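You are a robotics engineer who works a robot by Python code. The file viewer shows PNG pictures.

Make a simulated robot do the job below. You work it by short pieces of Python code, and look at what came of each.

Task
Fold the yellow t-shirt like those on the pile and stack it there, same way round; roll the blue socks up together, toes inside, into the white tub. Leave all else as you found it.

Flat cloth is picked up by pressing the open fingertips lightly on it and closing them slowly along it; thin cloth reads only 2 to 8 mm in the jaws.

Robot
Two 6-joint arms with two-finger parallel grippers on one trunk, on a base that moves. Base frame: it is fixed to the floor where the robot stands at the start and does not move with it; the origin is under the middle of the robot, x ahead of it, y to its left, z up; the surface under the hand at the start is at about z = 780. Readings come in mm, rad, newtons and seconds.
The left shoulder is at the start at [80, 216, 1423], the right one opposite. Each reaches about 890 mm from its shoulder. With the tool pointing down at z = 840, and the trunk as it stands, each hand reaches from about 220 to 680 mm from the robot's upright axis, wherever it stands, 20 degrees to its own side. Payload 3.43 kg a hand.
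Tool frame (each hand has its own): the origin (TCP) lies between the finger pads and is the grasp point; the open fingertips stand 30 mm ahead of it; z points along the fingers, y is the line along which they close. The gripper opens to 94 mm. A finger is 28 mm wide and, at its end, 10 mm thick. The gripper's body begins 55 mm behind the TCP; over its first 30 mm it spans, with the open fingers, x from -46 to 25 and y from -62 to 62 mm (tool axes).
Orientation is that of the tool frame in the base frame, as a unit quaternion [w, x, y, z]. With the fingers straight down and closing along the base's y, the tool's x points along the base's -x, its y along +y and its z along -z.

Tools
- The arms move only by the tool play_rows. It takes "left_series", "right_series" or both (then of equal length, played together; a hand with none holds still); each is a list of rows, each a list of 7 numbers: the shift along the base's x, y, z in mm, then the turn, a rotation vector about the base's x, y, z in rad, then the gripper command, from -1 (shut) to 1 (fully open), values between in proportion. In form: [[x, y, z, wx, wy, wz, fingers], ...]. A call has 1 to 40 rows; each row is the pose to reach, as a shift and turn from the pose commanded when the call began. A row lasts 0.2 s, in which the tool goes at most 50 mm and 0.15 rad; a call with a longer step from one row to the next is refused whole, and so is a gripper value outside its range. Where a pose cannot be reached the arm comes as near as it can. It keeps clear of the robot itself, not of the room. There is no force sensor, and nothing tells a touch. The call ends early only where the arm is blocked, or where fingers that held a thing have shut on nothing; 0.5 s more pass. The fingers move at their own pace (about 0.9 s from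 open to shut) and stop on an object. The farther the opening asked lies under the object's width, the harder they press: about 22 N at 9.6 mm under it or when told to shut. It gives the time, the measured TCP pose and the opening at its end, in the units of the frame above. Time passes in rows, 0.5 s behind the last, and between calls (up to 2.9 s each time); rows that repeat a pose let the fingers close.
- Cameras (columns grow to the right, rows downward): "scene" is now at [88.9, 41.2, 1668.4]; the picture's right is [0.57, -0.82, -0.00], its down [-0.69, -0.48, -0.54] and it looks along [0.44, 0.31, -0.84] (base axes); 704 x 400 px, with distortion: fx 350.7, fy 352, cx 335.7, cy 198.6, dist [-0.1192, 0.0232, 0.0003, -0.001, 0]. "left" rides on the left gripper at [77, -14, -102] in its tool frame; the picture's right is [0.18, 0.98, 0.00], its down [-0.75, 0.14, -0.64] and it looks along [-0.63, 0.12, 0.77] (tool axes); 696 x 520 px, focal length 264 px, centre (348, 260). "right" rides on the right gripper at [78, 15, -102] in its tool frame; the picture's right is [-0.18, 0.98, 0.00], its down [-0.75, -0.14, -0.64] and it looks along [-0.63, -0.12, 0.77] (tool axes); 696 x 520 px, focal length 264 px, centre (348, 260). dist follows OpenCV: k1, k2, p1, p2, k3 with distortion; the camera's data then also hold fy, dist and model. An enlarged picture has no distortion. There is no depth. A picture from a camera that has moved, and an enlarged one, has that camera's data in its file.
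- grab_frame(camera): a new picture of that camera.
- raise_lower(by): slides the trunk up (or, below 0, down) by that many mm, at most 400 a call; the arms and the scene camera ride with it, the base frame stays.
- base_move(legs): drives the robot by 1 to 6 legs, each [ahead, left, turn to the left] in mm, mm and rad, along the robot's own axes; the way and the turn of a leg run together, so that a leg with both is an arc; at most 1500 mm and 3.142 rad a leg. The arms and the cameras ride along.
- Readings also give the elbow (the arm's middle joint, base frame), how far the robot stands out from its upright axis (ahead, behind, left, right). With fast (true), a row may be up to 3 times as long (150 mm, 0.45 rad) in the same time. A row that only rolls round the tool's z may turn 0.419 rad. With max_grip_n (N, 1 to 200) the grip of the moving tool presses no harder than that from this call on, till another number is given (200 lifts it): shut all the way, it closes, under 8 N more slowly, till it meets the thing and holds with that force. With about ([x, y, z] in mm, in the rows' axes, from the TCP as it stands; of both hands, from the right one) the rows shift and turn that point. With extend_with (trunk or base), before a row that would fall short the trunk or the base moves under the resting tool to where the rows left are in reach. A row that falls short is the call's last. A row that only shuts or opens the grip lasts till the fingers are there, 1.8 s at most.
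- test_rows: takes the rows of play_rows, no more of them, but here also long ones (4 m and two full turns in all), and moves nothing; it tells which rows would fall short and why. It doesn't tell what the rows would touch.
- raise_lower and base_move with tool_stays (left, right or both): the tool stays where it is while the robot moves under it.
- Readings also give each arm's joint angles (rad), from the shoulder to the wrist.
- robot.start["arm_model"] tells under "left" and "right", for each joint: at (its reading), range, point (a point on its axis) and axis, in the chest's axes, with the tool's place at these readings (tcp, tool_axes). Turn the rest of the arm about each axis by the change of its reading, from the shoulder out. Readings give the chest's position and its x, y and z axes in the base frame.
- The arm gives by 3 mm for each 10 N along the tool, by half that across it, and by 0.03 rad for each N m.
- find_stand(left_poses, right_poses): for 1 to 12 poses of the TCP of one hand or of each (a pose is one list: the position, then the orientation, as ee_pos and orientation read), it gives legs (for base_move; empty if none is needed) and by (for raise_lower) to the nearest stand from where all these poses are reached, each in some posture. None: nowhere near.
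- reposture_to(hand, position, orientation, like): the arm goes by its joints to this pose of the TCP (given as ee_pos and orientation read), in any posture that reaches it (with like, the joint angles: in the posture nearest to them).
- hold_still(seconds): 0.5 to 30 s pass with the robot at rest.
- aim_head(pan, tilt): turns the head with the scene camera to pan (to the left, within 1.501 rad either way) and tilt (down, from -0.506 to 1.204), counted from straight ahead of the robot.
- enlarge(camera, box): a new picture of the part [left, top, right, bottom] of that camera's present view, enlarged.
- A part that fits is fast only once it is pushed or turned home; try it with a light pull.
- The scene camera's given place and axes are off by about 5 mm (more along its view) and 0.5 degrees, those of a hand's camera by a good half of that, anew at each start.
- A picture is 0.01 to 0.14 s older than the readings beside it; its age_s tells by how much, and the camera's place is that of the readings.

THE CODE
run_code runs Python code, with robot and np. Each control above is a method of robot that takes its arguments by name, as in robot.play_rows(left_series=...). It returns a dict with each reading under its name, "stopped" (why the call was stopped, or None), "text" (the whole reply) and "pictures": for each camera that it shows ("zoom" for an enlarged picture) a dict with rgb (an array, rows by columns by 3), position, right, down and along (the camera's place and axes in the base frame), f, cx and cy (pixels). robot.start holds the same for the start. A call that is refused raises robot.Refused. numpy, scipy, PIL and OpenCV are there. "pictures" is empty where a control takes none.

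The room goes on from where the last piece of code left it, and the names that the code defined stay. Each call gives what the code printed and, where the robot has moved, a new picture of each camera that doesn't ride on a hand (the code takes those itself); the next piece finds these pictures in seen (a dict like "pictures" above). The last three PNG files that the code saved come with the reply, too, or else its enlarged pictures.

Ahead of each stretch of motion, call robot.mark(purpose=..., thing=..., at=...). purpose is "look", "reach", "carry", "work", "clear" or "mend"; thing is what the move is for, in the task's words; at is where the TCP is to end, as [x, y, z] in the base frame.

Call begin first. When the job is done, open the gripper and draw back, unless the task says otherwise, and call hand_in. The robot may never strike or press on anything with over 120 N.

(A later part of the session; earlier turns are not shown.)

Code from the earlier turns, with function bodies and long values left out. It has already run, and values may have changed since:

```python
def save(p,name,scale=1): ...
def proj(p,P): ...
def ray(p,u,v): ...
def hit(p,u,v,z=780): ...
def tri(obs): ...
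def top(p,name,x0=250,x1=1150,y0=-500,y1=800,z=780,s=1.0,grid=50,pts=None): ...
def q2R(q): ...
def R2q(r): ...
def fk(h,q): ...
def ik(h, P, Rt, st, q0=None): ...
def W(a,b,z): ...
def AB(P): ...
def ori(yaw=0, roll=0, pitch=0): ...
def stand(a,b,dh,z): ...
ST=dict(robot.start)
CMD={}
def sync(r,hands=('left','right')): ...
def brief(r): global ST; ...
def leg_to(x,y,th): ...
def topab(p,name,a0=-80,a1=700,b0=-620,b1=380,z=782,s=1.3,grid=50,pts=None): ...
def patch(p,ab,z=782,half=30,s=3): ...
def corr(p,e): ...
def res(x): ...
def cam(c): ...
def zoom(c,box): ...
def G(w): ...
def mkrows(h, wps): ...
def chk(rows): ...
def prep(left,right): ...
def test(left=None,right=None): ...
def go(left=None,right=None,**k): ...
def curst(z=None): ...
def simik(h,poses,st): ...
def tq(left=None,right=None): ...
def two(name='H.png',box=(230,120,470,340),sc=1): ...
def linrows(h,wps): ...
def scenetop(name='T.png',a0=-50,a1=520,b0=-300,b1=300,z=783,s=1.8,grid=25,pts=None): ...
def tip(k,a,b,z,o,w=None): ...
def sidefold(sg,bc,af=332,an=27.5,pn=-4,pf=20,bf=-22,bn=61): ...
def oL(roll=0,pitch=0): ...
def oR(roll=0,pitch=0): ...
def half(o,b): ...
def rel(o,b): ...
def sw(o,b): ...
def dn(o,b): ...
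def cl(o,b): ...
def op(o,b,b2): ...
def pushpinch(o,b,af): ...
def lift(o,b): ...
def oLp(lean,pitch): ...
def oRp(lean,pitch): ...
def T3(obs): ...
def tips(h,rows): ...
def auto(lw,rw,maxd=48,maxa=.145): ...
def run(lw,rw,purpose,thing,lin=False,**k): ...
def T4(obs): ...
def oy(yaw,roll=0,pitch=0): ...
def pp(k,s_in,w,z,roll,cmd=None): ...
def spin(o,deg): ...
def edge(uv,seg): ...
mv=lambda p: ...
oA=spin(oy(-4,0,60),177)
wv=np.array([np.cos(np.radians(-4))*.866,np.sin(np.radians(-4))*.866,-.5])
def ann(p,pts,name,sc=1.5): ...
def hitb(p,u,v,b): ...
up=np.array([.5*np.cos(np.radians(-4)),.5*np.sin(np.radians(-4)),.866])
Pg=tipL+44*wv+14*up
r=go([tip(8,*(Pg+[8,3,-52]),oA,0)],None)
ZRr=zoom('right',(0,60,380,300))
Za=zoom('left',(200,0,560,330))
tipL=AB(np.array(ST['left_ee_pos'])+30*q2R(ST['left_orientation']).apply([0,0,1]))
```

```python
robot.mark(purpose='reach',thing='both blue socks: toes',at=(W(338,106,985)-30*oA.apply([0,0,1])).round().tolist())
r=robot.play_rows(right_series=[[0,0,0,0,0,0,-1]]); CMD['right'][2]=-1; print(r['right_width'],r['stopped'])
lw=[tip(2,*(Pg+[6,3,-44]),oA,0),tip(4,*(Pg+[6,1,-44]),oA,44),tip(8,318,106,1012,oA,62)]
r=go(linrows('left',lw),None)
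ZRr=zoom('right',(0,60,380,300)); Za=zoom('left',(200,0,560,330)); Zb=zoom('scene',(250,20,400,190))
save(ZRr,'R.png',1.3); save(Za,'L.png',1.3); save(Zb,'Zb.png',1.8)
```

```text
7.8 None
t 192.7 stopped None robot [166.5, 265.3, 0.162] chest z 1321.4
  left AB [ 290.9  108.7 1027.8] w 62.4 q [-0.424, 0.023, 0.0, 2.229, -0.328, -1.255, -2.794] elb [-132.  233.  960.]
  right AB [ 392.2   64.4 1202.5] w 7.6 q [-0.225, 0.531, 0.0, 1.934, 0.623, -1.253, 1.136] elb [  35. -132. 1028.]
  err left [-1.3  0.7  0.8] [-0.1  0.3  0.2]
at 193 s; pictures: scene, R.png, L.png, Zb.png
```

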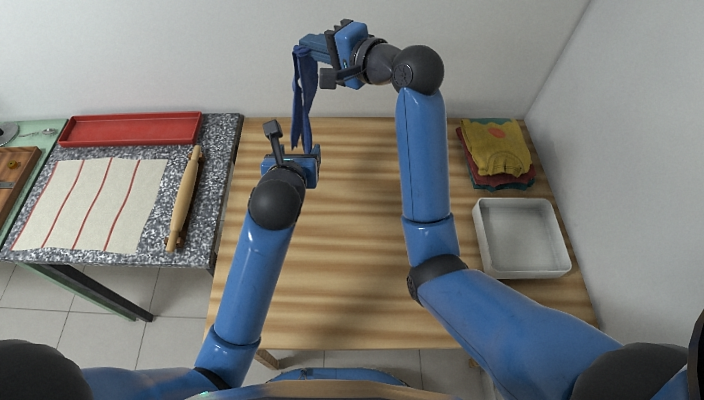

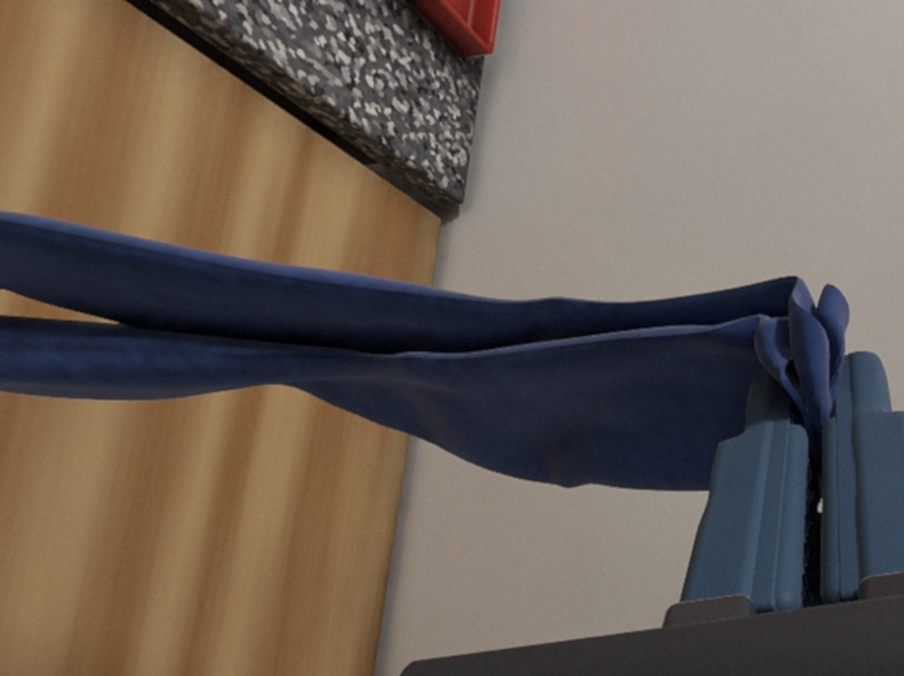

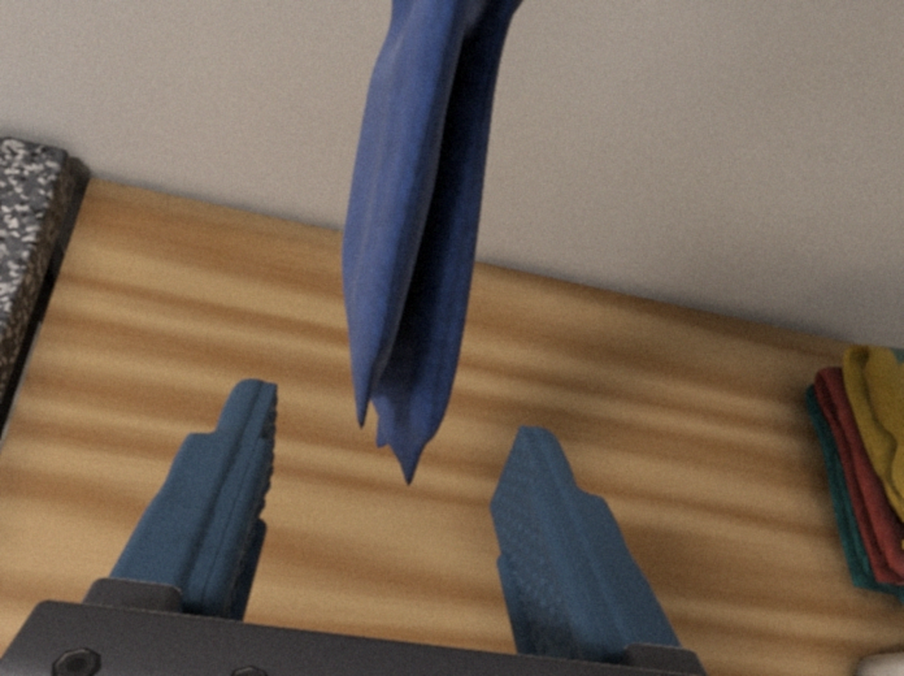

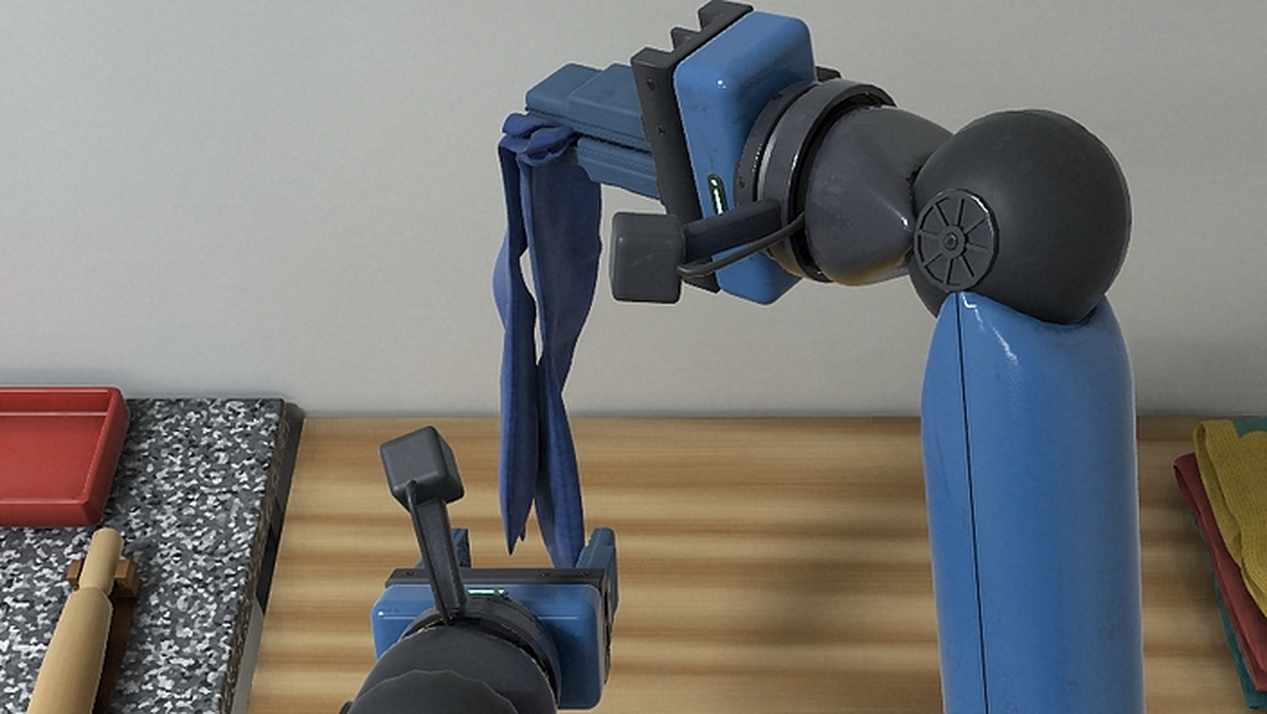

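```python
tipL=AB(np.array(ST['left_ee_pos'])+30*q2R(ST['left_orientation']).apply([0,0,1]))
rel=lambda X:(X.round(),'ahead',((X-tipL)@wv).round(),'up',((X-tipL)@up).round())
X,e_=T4([(Za,1.3,362,428),(Zb,1.8,511,555)]); print('s1 near corner',rel(X),e_)
def along(p,s,uv,others,bs):
    for b in bs:
        X=hitb(p,uv[0]/s,uv[1]/s,b); print('  ',uv,rel(X),[(proj(q,W(*X))*k).round() for q,k in others])
print('s1 near edge'); along(ZRr,1.3,(10,214),[(Za,1.3),(Zb,1.8)],(118,115,112))
print('s2 near edge'); along(ZRr,1.3,(10,345),[(Za,1.3),(Zb,1.8)],(102,98,95,92))
print('s2 near edge'); along(ZRr,1.3,(150,345),[(Za,1.3),(Zb,1.8)],(102,98,95))
print('s2 corner'); along(Za,1.3,(409,485),[(Zb,1.8)],(106,104,102,100))
print('s2 far corner'); along(Za,1.3,(379,446),[(Zb,1.8)],(112,110,108))
save(zoom('scene',(285,115,325,160)),'Zb2.png',1.5); save(zoom('left',(310,130,420,250)),'L2.png',1.3)
```

```text
s1 near corner (array([ 323.,  117., 1006.]), 'ahead', np.float64(8.0), 'up', np.float64(-3.0)) 8.9
s1 near edge
   (10, 214) (array([ 353.,  118., 1006.]), 'ahead', np.float64(34.0), 'up', np.float64(12.0)) [array([355., 351.]), array([518., 503.])]
   (10, 214) (array([ 350.,  115., 1016.]), 'ahead', np.float64(27.0), 'up', np.float64(19.0)) [array([369., 342.]), array([521., 495.])]
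   (10, 214) (array([ 347.,  112., 1025.]), 'ahead', np.float64(19.0), 'up', np.float64(25.0)) [array([385., 332.]), array([525., 487.])]
s2 near edge
   (10, 345) (array([387., 102., 928.]), 'ahead', np.float64(103.0), 'up', np.float64(-38.0)) [array([370., 403.]), array([561., 550.])]
   (10, 345) (array([379.,  98., 950.]), 'ahead', np.float64(86.0), 'up', np.float64(-23.0)) [array([386., 393.]), array([565., 537.])]
   (10, 345) (array([373.,  95., 966.]), 'ahead', np.float64(73.0), 'up', np.float64(-12.0)) [array([401., 385.]), array([568., 526.])]
   (10, 345) (array([367.,  92., 982.]), 'ahead', np.float64(59.0), 'up', np.float64(-1.0)) [array([418., 375.]), array([571., 515.])]
s2 near edge
   (150, 345) (array([391., 102., 987.]), 'ahead', np.float64(78.0), 'up', np.float64(15.0)) [array([398., 307.]), array([554., 475.])]
   (150, 345) (array([ 383.,   98., 1004.]), 'ahead', np.float64(62.0), 'up', np.float64(26.0)) [array([419., 293.]), array([559., 464.])]
   (150, 345) (array([ 377.,   95., 1017.]), 'ahead', np.float64(50.0), 'up', np.float64(34.0)) [array([439., 280.]), array([562., 455.])]
s2 corner
   (409, 485) (array([ 296.,  106., 1037.]), 'ahead', np.float64(-30.0), 'up', np.float64(11.0)) [array([530., 548.])]
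   (409, 485) (array([ 300.,  104., 1028.]), 'ahead', np.float64(-22.0), 'up', np.float64(5.0)) [array([536., 553.])]
   (409, 485) (array([ 305.,  102., 1019.]), 'ahead', np.float64(-14.0), 'up', np.float64(-0.0)) [array([542., 558.])]
   (409, 485) (array([ 309.,  100., 1011.]), 'ahead', np.float64(-6.0), 'up', np.float64(-6.0)) [array([548., 563.])]
s2 far corner
   (379, 446) (array([ 310.,  112., 1028.]), 'ahead', np.float64(-14.0), 'up', np.float64(10.0)) [array([521., 539.])]
   (379, 446) (array([ 317.,  110., 1016.]), 'ahead', np.float64(-2.0), 'up', np.float64(2.0)) [array([528., 545.])]
   (379, 446) (array([ 324.,  108., 1003.]), 'ahead', np.float64(11.0), 'up', np.float64(-5.0)) [array([534., 550.])]
at 195 s; pictures: Zb2.png, L2.png
```

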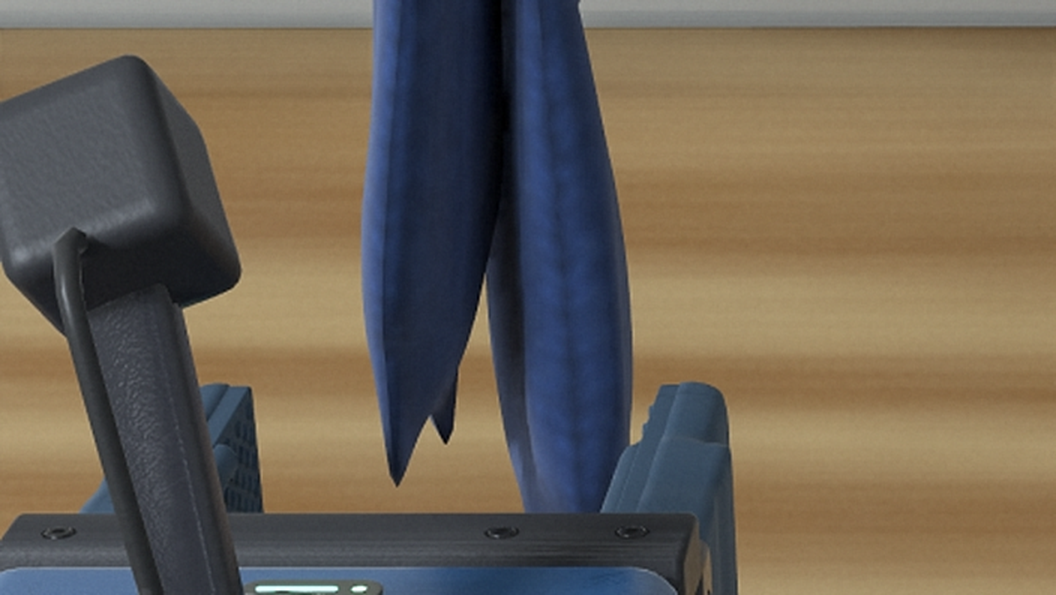

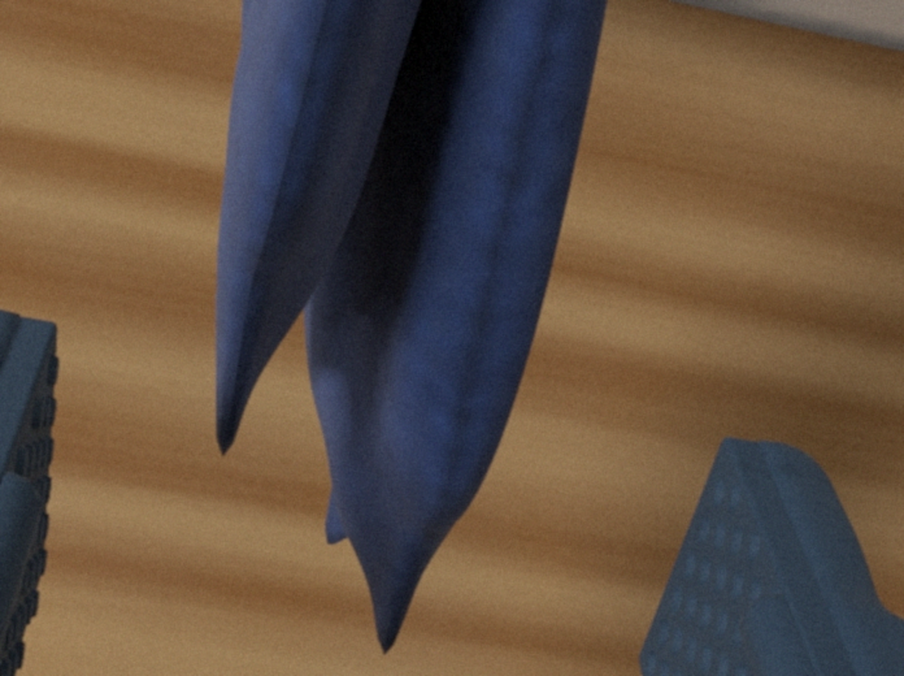

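```python
rw=[tip(8,400,70,1055,oy(-42,62,3)),tip(13,402,88,1010,oy(-42,60,3))]
lw=[tip(8,265,165,925,spin(oy(-8,0,62),177),62),tip(13,255,190,880,spin(oy(-10,0,62),177),62)]
st=curst(); simik('right',[(w[1],w[2]) for w in rw],st); simik('left',[(w[1],w[2]) for w in lw],st)
r=run(lw,rw,'mend','both blue socks: line the toes up on the table')
Za=zoom('left',(300,0,640,330)); ZRr=cam('right'); Zb=zoom('scene',(260,100,400,260))
save(ZRr,'R.png',1.3); save(Za,'L.png',1.3); save(Zb,'Zb.png',1.8)
```

```text
right [ 382.   51. 1069.] e 0.0 [-0.23  0.38  1.85  0.53 -1.27  1.04] elb [  -9. -142.  999.] wr [ 257.  -80. 1165.]
   right [ 384.   69. 1025.] e 0.0 [-0.27  0.36  1.76  0.5  -1.18  1.02] elb [ -19. -137.  995.] wr [ 261.  -59. 1127.]
   left [239. 169. 939.] e 0.0 [-0.24 -0.3   2.21 -0.12 -0.83 -2.96] elb [-243.  269.  965.] wr [  60.  194. 1035.]
   left [229. 195. 894.] e 11.4 [-0.18 -0.37  2.11 -0.09 -0.66 -3.  ] elb [-266.  269.  970.] wr [ 48. 212. 989.]
NOT RUN: left hand would fall short: row 11, 12, 13 (row 11: joint 6 at its end (1 is at the shoulder); short by 11.0 mm and 0.017 rad; the last pose is in reach with the trunk moved by 100.0 mm; with extend_with the robot looks for a place from which the rows are in reach)
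at 195 s; pictures: scene, R.png, L.png, Zb.png
```

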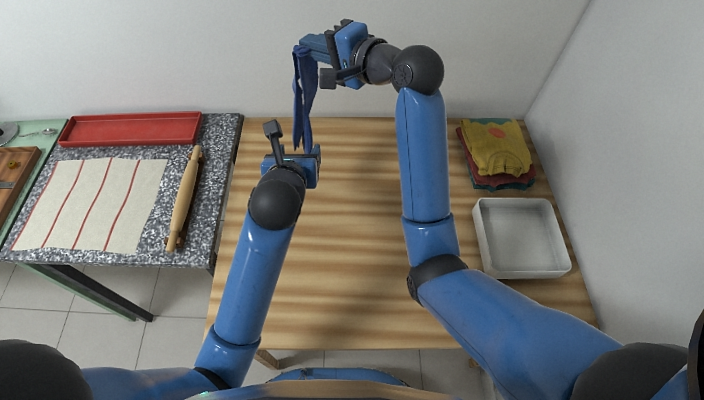

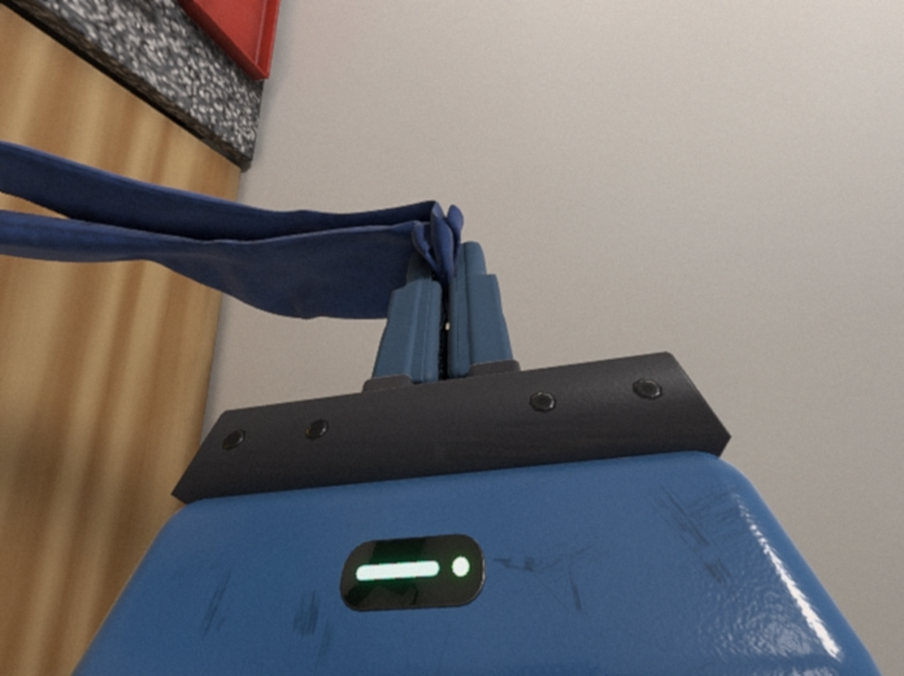

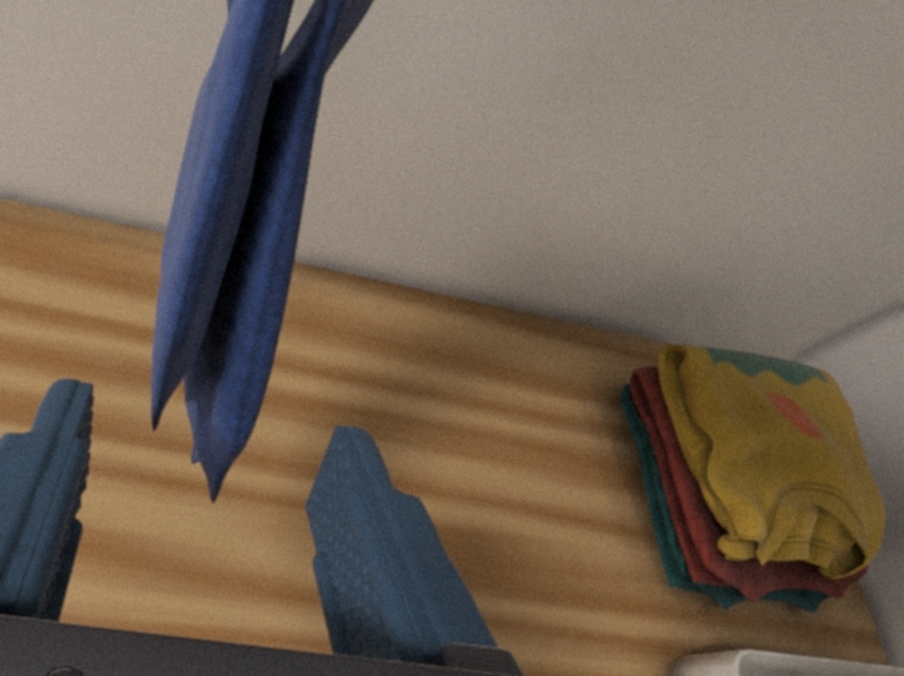

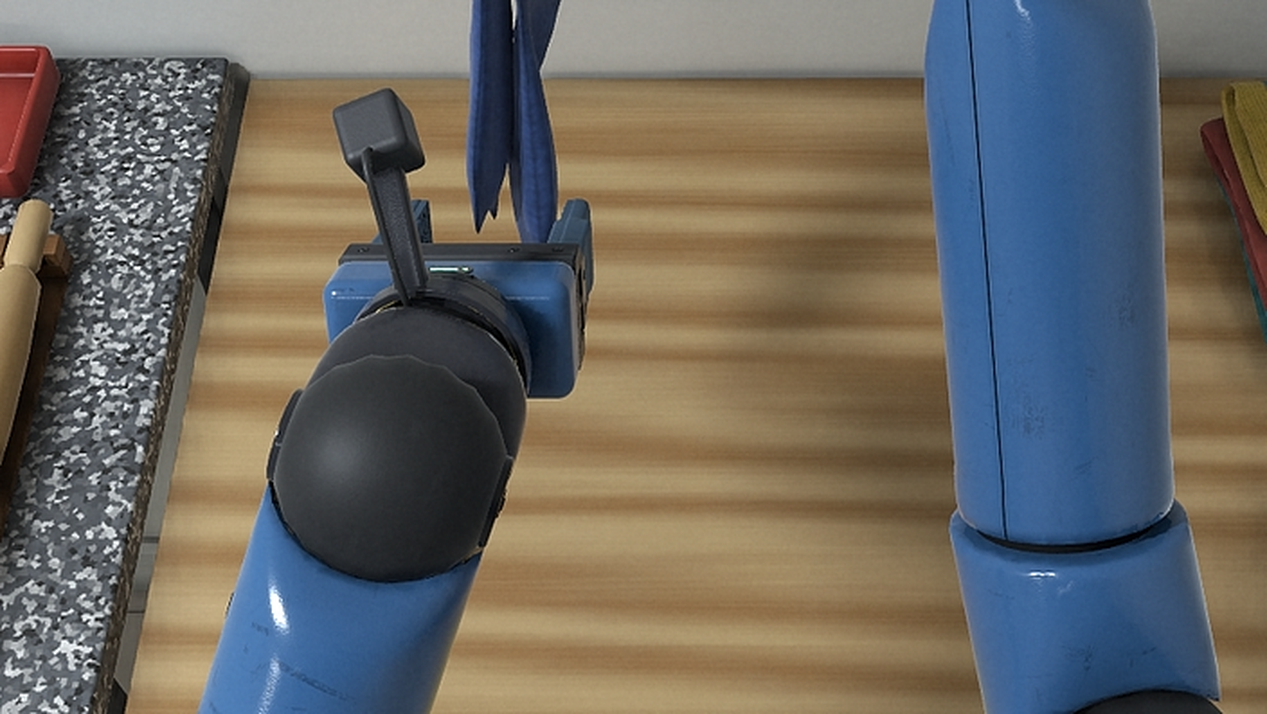

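```python
ps=cam('scene'); save(ps,'s.png',2)
pl=cam('left'); save(pl,'l.png',1.5)
pr=cam('right'); save(pr,'r.png',1.5)
```

```text
at 195 s; pictures: s.png, l.png, r.png
```

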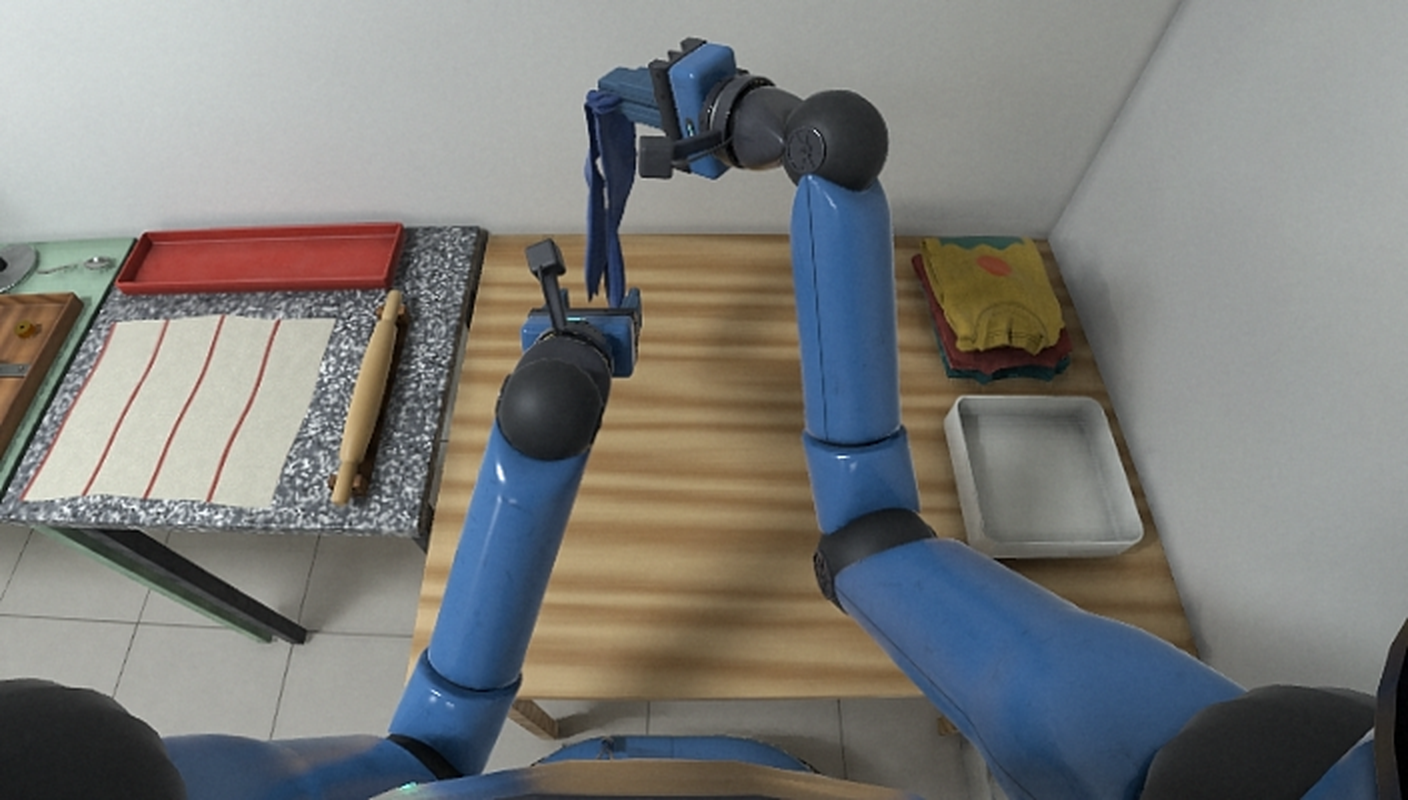

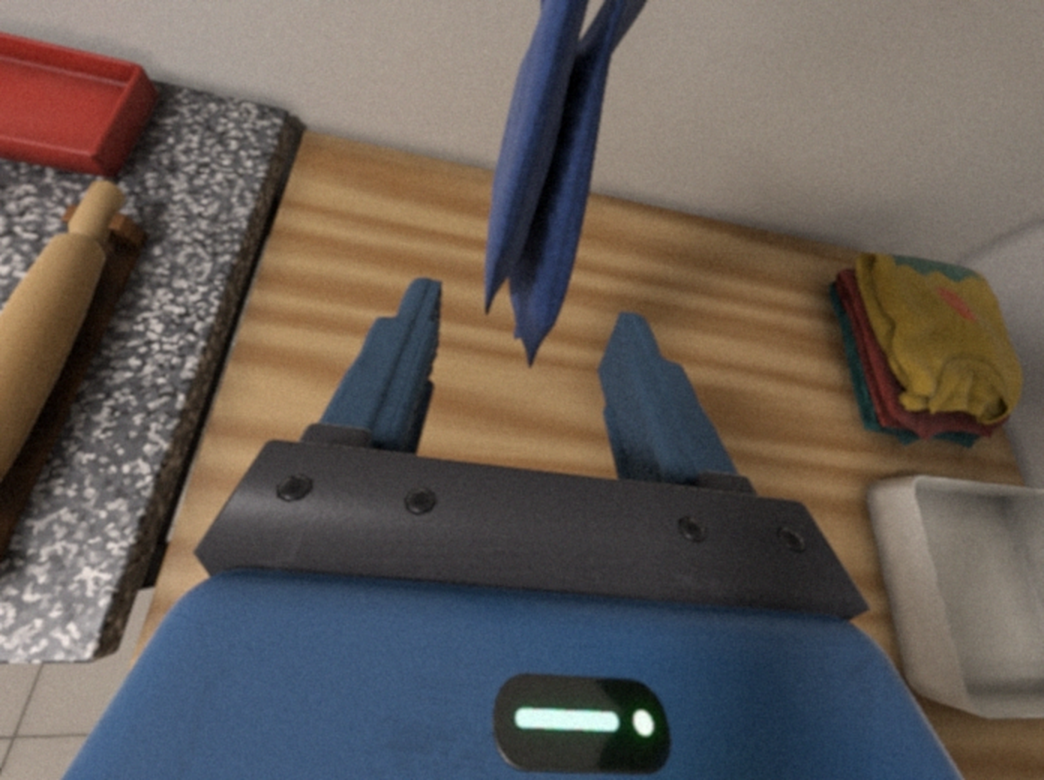

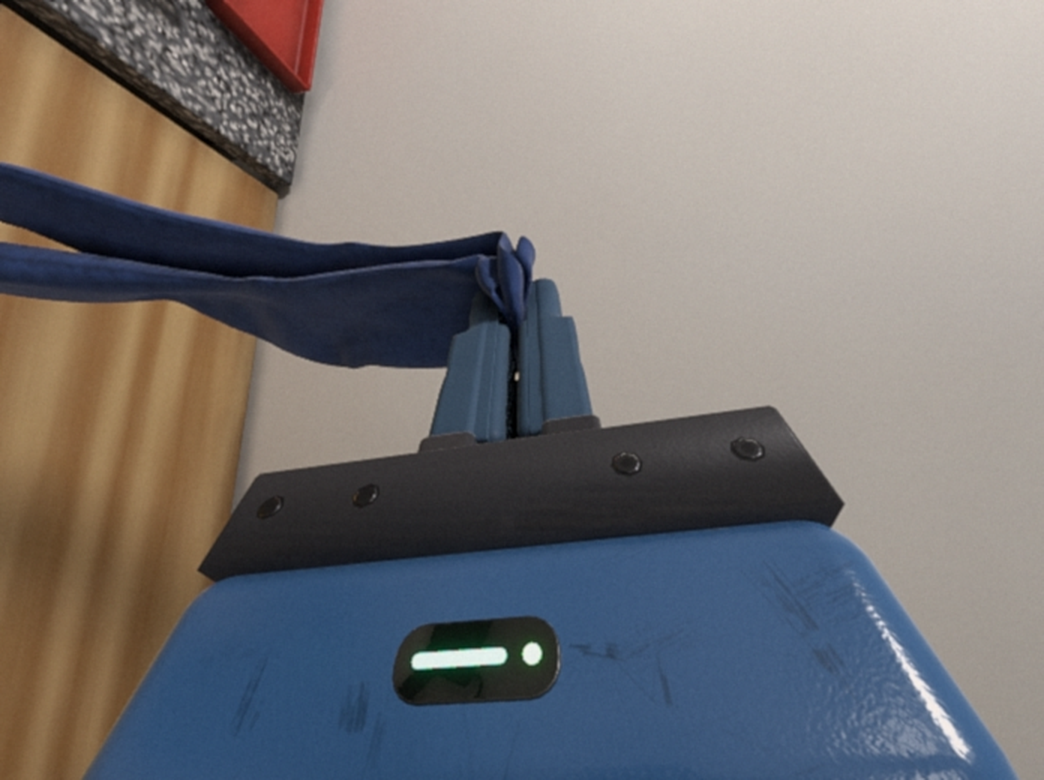

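```python
st=curst()
for sp in (177,172,168):
    for yw in (-4,-8):
        o=spin(oy(yw,0,62),sp)
        print(sp,yw); simik('left',[(tip(0,270,160,960,o)[1],o),(tip(0,255,180,870,o)[1],o)],st)
o=spin(oy(-4,0,60),177)
print('grip pose'); simik('left',[(tip(0,300,110,830,o)[1],o),(tip(0,380,100,805,o)[1],o)],st)
```

```text
177 -4
   left [244. 162. 974.] e 0.0 [-0.31 -0.25  2.28 -0.26 -0.98 -2.82] elb [-223.  268.  961.] wr [  63.  174. 1070.]
   left [229. 182. 884.] e 0.0 [-0.25 -0.36  2.08 -0.26 -0.66 -2.79] elb [-261.  274.  969.] wr [ 48. 194. 980.]
177 -8
   left [244. 164. 974.] e 0.0 [-0.25 -0.25  2.29 -0.13 -0.96 -2.96] elb [-226.  266.  962.] wr [  65.  189. 1070.]
   left [229. 184. 884.] e 0.2 [-0.19 -0.36  2.08 -0.08 -0.64 -3.  ] elb [-264.  269.  969.] wr [ 49. 209. 980.]
172 -4
   left [244. 162. 974.] e 0.0 [-0.31 -0.25  2.28 -0.26 -0.98 -2.74] elb [-223.  268.  961.] wr [  63.  174. 1070.]
   left [229. 182. 884.] e 0.0 [-0.25 -0.36  2.08 -0.26 -0.66 -2.71] elb [-261.  274.  969.] wr [ 48. 194. 980.]
172 -8
   left [244. 164. 974.] e 0.0 [-0.25 -0.25  2.29 -0.13 -0.96 -2.87] elb [-226.  266.  962.] wr [  65.  189. 1070.]
   left [229. 184. 884.] e 0.0 [-0.19 -0.36  2.08 -0.07 -0.64 -2.92] elb [-264.  269.  969.] wr [ 50. 209. 980.]
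168 -4
   left [244. 162. 974.] e 0.0 [-0.31 -0.25  2.28 -0.26 -0.98 -2.67] elb [-223.  268.  961.] wr [  63.  174. 1070.]
   left [229. 182. 884.] e 0.0 [-0.25 -0.36  2.08 -0.26 -0.66 -2.64] elb [-261.  274.  969.] wr [ 48. 194. 980.]
168 -8
   left [244. 164. 974.] e 0.0 [-0.25 -0.25  2.29 -0.13 -0.96 -2.8 ] elb [-226.  266.  962.] wr [  65.  189. 1070.]
   left [229. 184. 884.] e 0.0 [-0.19 -0.36  2.08 -0.07 -0.64 -2.85] elb [-264.  269.  969.] wr [ 50. 209. 980.]
grip pose
   left [274. 112. 845.] e 0.0 [-0.44 -0.16  1.81 -0.51 -0.7  -2.5 ] elb [-192.  261.  958.] wr [ 97. 124. 947.]
   left [354. 102. 820.] e 0.0 [-0.37  0.06  1.5  -0.48 -0.59 -2.52] elb [-118.  230.  962.] wr [177. 114. 922.]
at 195 s; pictures: none, as the robot has not moved
```

```python
oA2=spin(oy(-5,0,61),175)
lw=[tip(3,275,135,1000,oA2,62),tip(7,255,180,920,oA2),tip(11,255,185,865,oA2)]
rw=[tip(2,412,85,1185,oy(-42,75,3)),tip(7,400,70,1055,oy(-42,62,3)),tip(11,402,88,1010,oy(-42,60,3))]
r=run(lw,rw,'work','blue socks')
ps=zoom('scene',(220,90,400,240)); save(ps,'s.png',1.5)
pl=cam('left'); save(pl,'l.png',1.5)
pr=cam('right'); save(pr,'r.png',1.5)
```

```text
t 197.9 stopped None robot [166.5, 265.3, 0.162] chest z 1321.4
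  left AB [228.2 188.5 880.4] w 62.4 q [-0.209, -0.356, 0.0, 2.08, -0.18, -0.679, -2.85] elb [-262.  271.  969.]
  right AB [ 384.   70. 1025.] w 7.6 q [-0.276, 0.353, 0.0, 1.759, 0.497, -1.173, 1.021] elb [ -21. -137.  994.]
  err left [-0.8  1.1  0.9] [-0.1  0.4  0.2]
  err right [-0.2  0.8  0. ] [ 0.3 -0.2 -0.3]
at 199 s; pictures: scene, s.png, l.png, r.png
```

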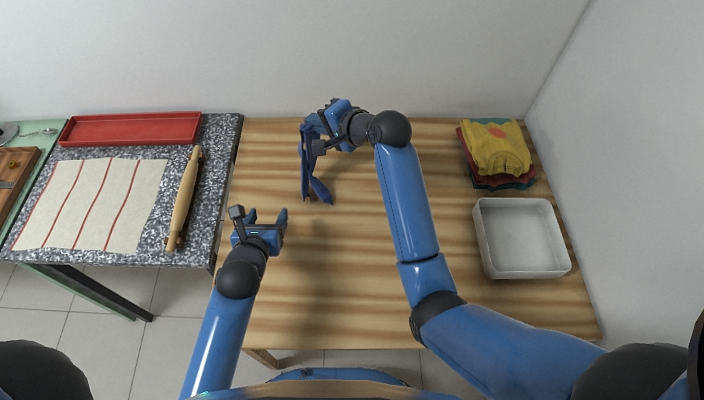

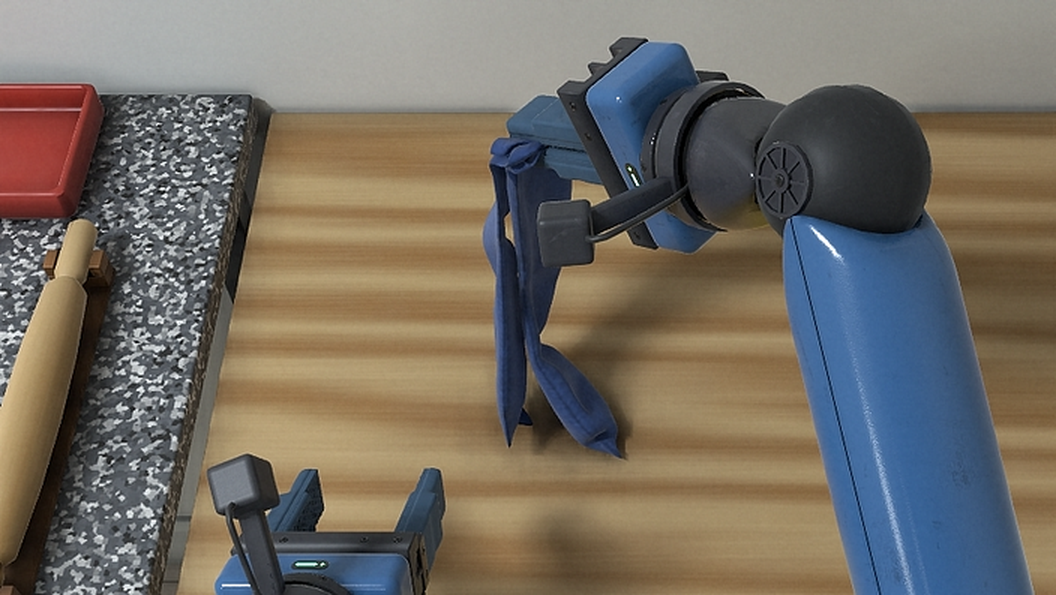

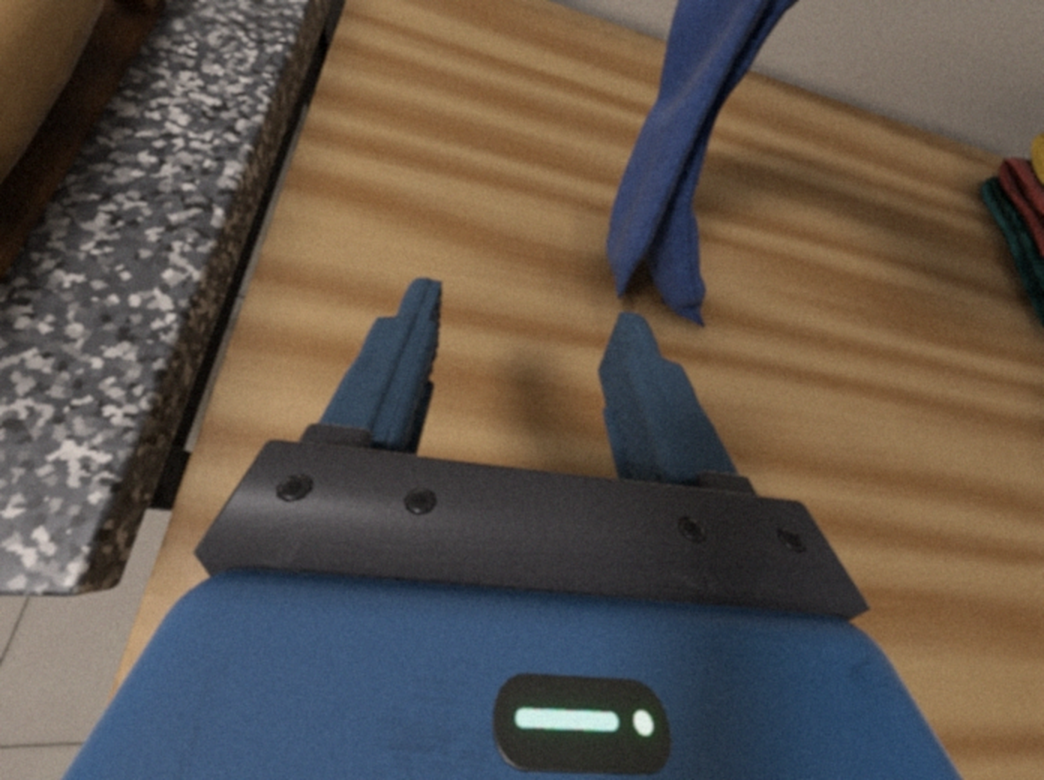

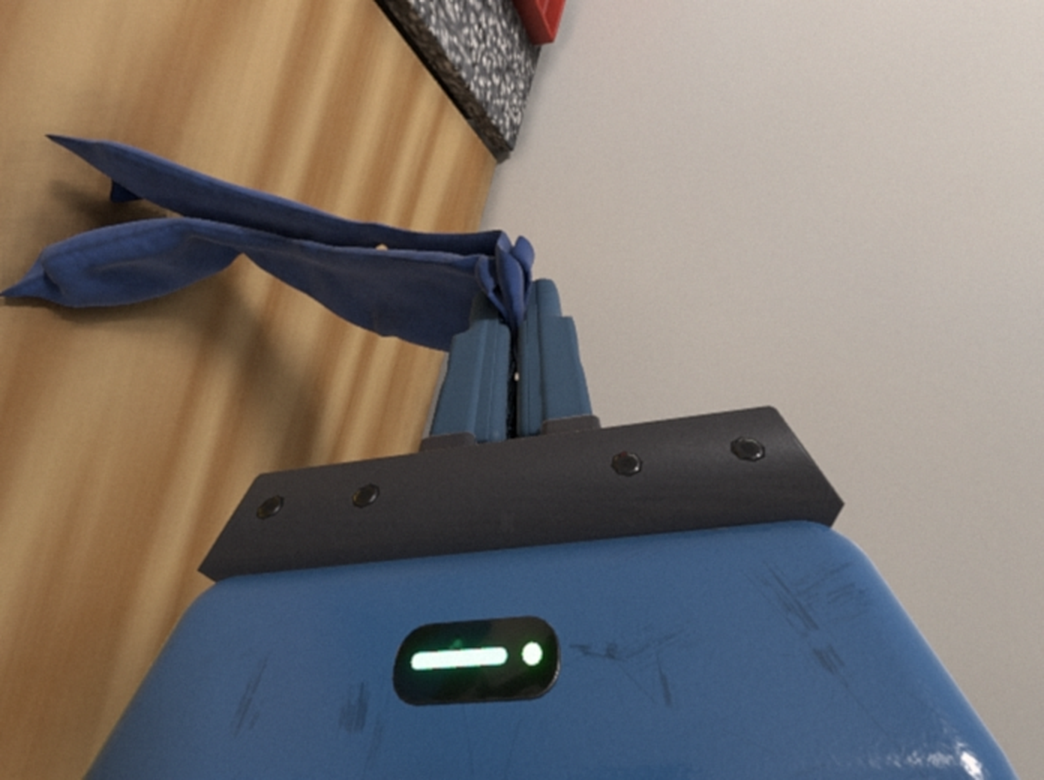

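```python
print('s1 corner',[ (AB(x[0]).round(1),x[1]) for x in [tri([(ps,509/1.5,446/1.5),(pr,47/1.5,135/1.5)])]])
print('s1 low',[ (AB(x[0]).round(1),x[1]) for x in [tri([(ps,528/1.5,424/1.5),(pr,113/1.5,200/1.5),(pl,620/1.5,296/1.5)])]])
print('s2 corner',[ (AB(x[0]).round(1),x[1]) for x in [tri([(ps,627/1.5,459/1.5),(pr,1/1.5,296/1.5),(pl,704/1.5,324/1.5)])]])
zs=zoom('scene',(280,150,350,215)); save(zs,'s.png',1.5)
zl=zoom('left',(350,70,510,230)); save(zl,'l.png',1.5)
zr=zoom('right',(0,70,200,230)); save(zr,'r.png',1.5)
print(zs['rgb'].shape,zl['rgb'].shape,zr['rgb'].shape)
```

```text
s1 corner [(array([321.7, 115.8, 798.8]), [array([-1.2, -0.4]), array([-1.1,  1.4])])]
s1 low [(array([347.6, 102.4, 781.3]), [array([1.7, 1.8]), array([-6.9, -1.1]), array([-1.7, -5.5])])]
s2 corner [(array([324.4,  39.6, 784.3]), [array([-2.7, -3.8]), array([-1.1,  3.6]), array([-0.9,  3.6])])]
(397, 704, 3) (520, 696, 3) (520, 696, 3)
at 199 s; pictures: s.png, l.png, r.png
```

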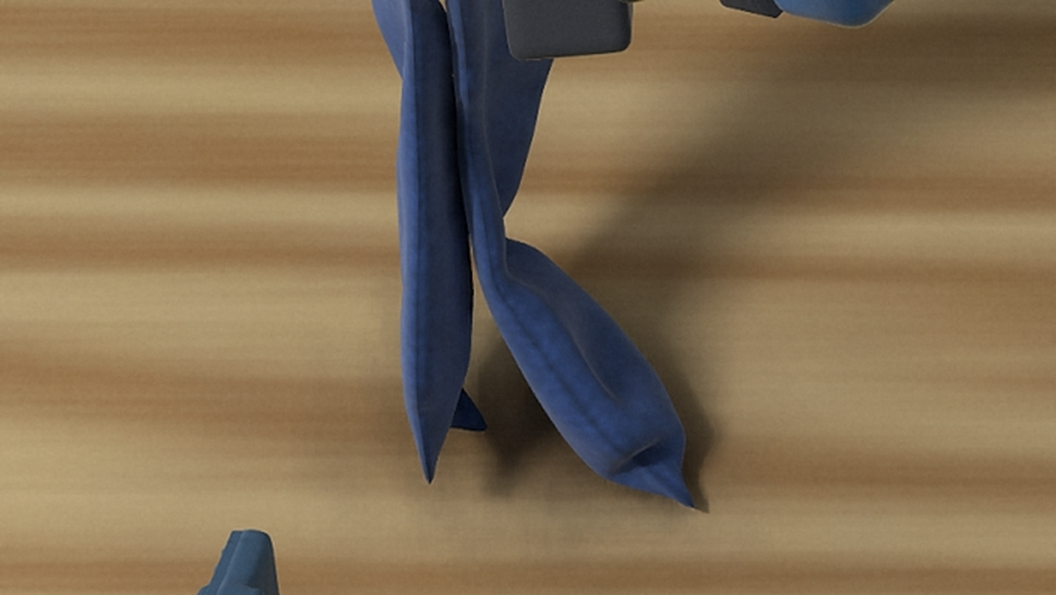

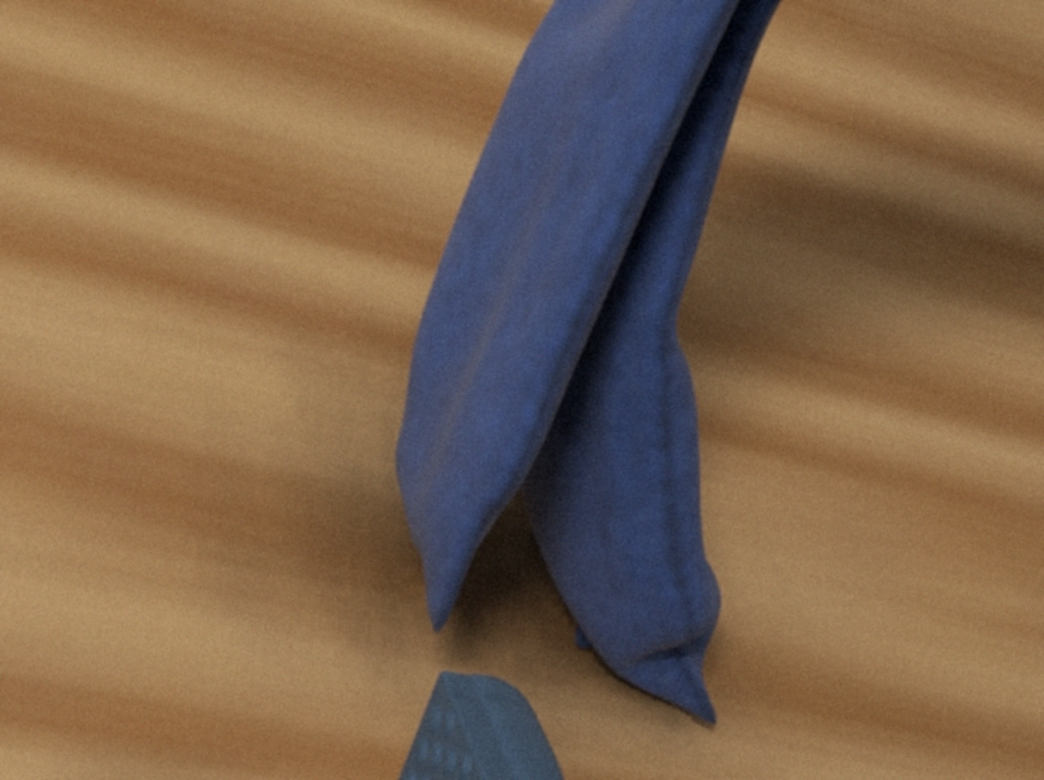

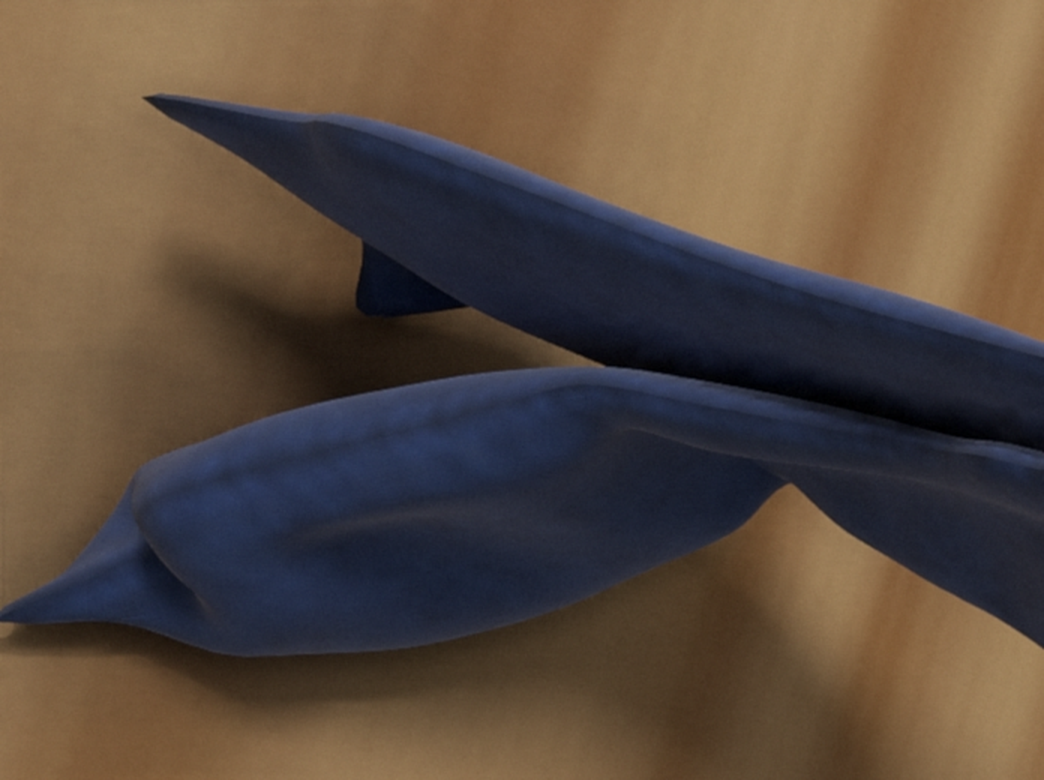

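```python
def T(*obs):
    X,e=tri([(p,u/1.5,v/1.5) for p,u,v in obs]); return AB(X).round(1),[x.tolist() for x in e]
print('s1 up corner',T((zs,430,484),(zr,144,97),(zl,439,631)))
print('s1 low corner',T((zs,486,429),(zr,362,314)))
print('s2 corner',T((zs,696,508),(zr,-3,622),(zl,714,724)))
print('s2 bump',T((zs,615,468),(zr,140,497),(zl,695,645)))
print('s2 kink instep',T((zs,497,303),(zr,590,388),(zl,672,350)))
print('s2 kink sole',T((zs,505,230),(zr,790,485)))
print('s2 crease end',T((zs,676,440),(zr,208,612)))
print('s2 low corner?',AB(hit(zl,580/1.5,645/1.5,783)).round(1))
for uv in [(250,655),(400,648),(550,612),(740,530)]: print('sole edge on table?',AB(hit(zr,uv[0]/1.5,uv[1]/1.5,790)).round(1))
print('s1 instep bump',T((zs,424,420),(zr,320,118),(zl,500,500)))
```

```text
s1 up corner (array([319. , 114.6, 804.8]), [[-0.6, -7.2], [-10.4, -0.7], [-3.3, 6.1]])
s1 low corner (array([352.1, 102.5, 776.3]), [[-1.8, -0.4], [-1.5, 2.6]])
s2 corner (array([322.6,  40.9, 785.5]), [[-1.4, -6.9], [-9.4, 3.0], [-3.6, 5.7]])
s2 bump (array([324.9,  62.8, 807.5]), [[0.1, -12.1], [-28.3, -0.6], [-8.3, 5.2]])
s2 kink instep (array([351.4,  94.3, 850. ]), [[-0.2, -12.3], [-27.9, -4.0], [-7.2, 3.1]])
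s2 kink sole (array([405.5,  98.3, 802.1]), [[-4.1, -1.3], [-3.8, 5.1]])
s2 crease end (array([343.5,  48. , 782.9]), [[-4.5, 0.6], [-0.4, 8.2]])
s2 low corner? [340.5  68.7 783. ]
sole edge on table? [346.9  45.2 790. ]
sole edge on table? [363.1  51.7 790. ]
sole edge on table? [380.8  64.2 790. ]
sole edge on table? [405.7  89.7 790. ]
s1 instep bump (array([327. , 115.9, 830.5]), [[-3.6, -14.1], [-20.4, -0.1], [-4.5, 13.5]])
at 199 s; pictures: none, as the robot has not moved
```

```python
oG=spin(oy(-4,0,55),179)
simik('left',[(tip(0,285,88,855,oG)[1],oG),(tip(0,360,82,806,oG)[1],oG)],curst())
lw=[tip(3,268,120,863,oG,90),tip(5,292,87,852,oG,94),tip(7,330,84,827,oG),tip(9,359,82,806,oG)]
r=run(lw,None,'reach','blue socks (toes)')
zs=zoom('scene',(270,140,360,225)); save(zs,'s.png',1.5)
zl=zoom('left',(220,90,480,330)); save(zl,'l.png',1.5)
zr=zoom('right',(0,50,240,250)); save(zr,'r.png',1.5)
```

```text
left [260.  90. 872.] e 0.0 [-0.51 -0.14  1.92 -0.46 -0.93 -2.57] elb [-184.  258.  958.] wr [ 93. 101. 990.]
   left [335.  84. 823.] e 0.0 [-0.43  0.05  1.57 -0.44 -0.74 -2.58] elb [-122.  228.  962.] wr [168.  95. 941.]
t 200.8 stopped None robot [166.5, 265.3, 0.162] chest z 1321.4
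  left AB [334.2  84.6 824.4] w 92.3 q [-0.426, 0.049, 0.0, 1.581, -0.44, -0.757, -2.578] elb [-123.  229.  961.]
  right AB [ 384.2   69.7 1024.8] w 7.6 q [-0.276, 0.353, 0.0, 1.759, 0.499, -1.173, 1.019] elb [ -21. -137.  994.]
  err left [-0.4  0.8  1.2] [0.  0.3 0.3]
at 201 s; pictures: scene, s.png, l.png, r.png
```

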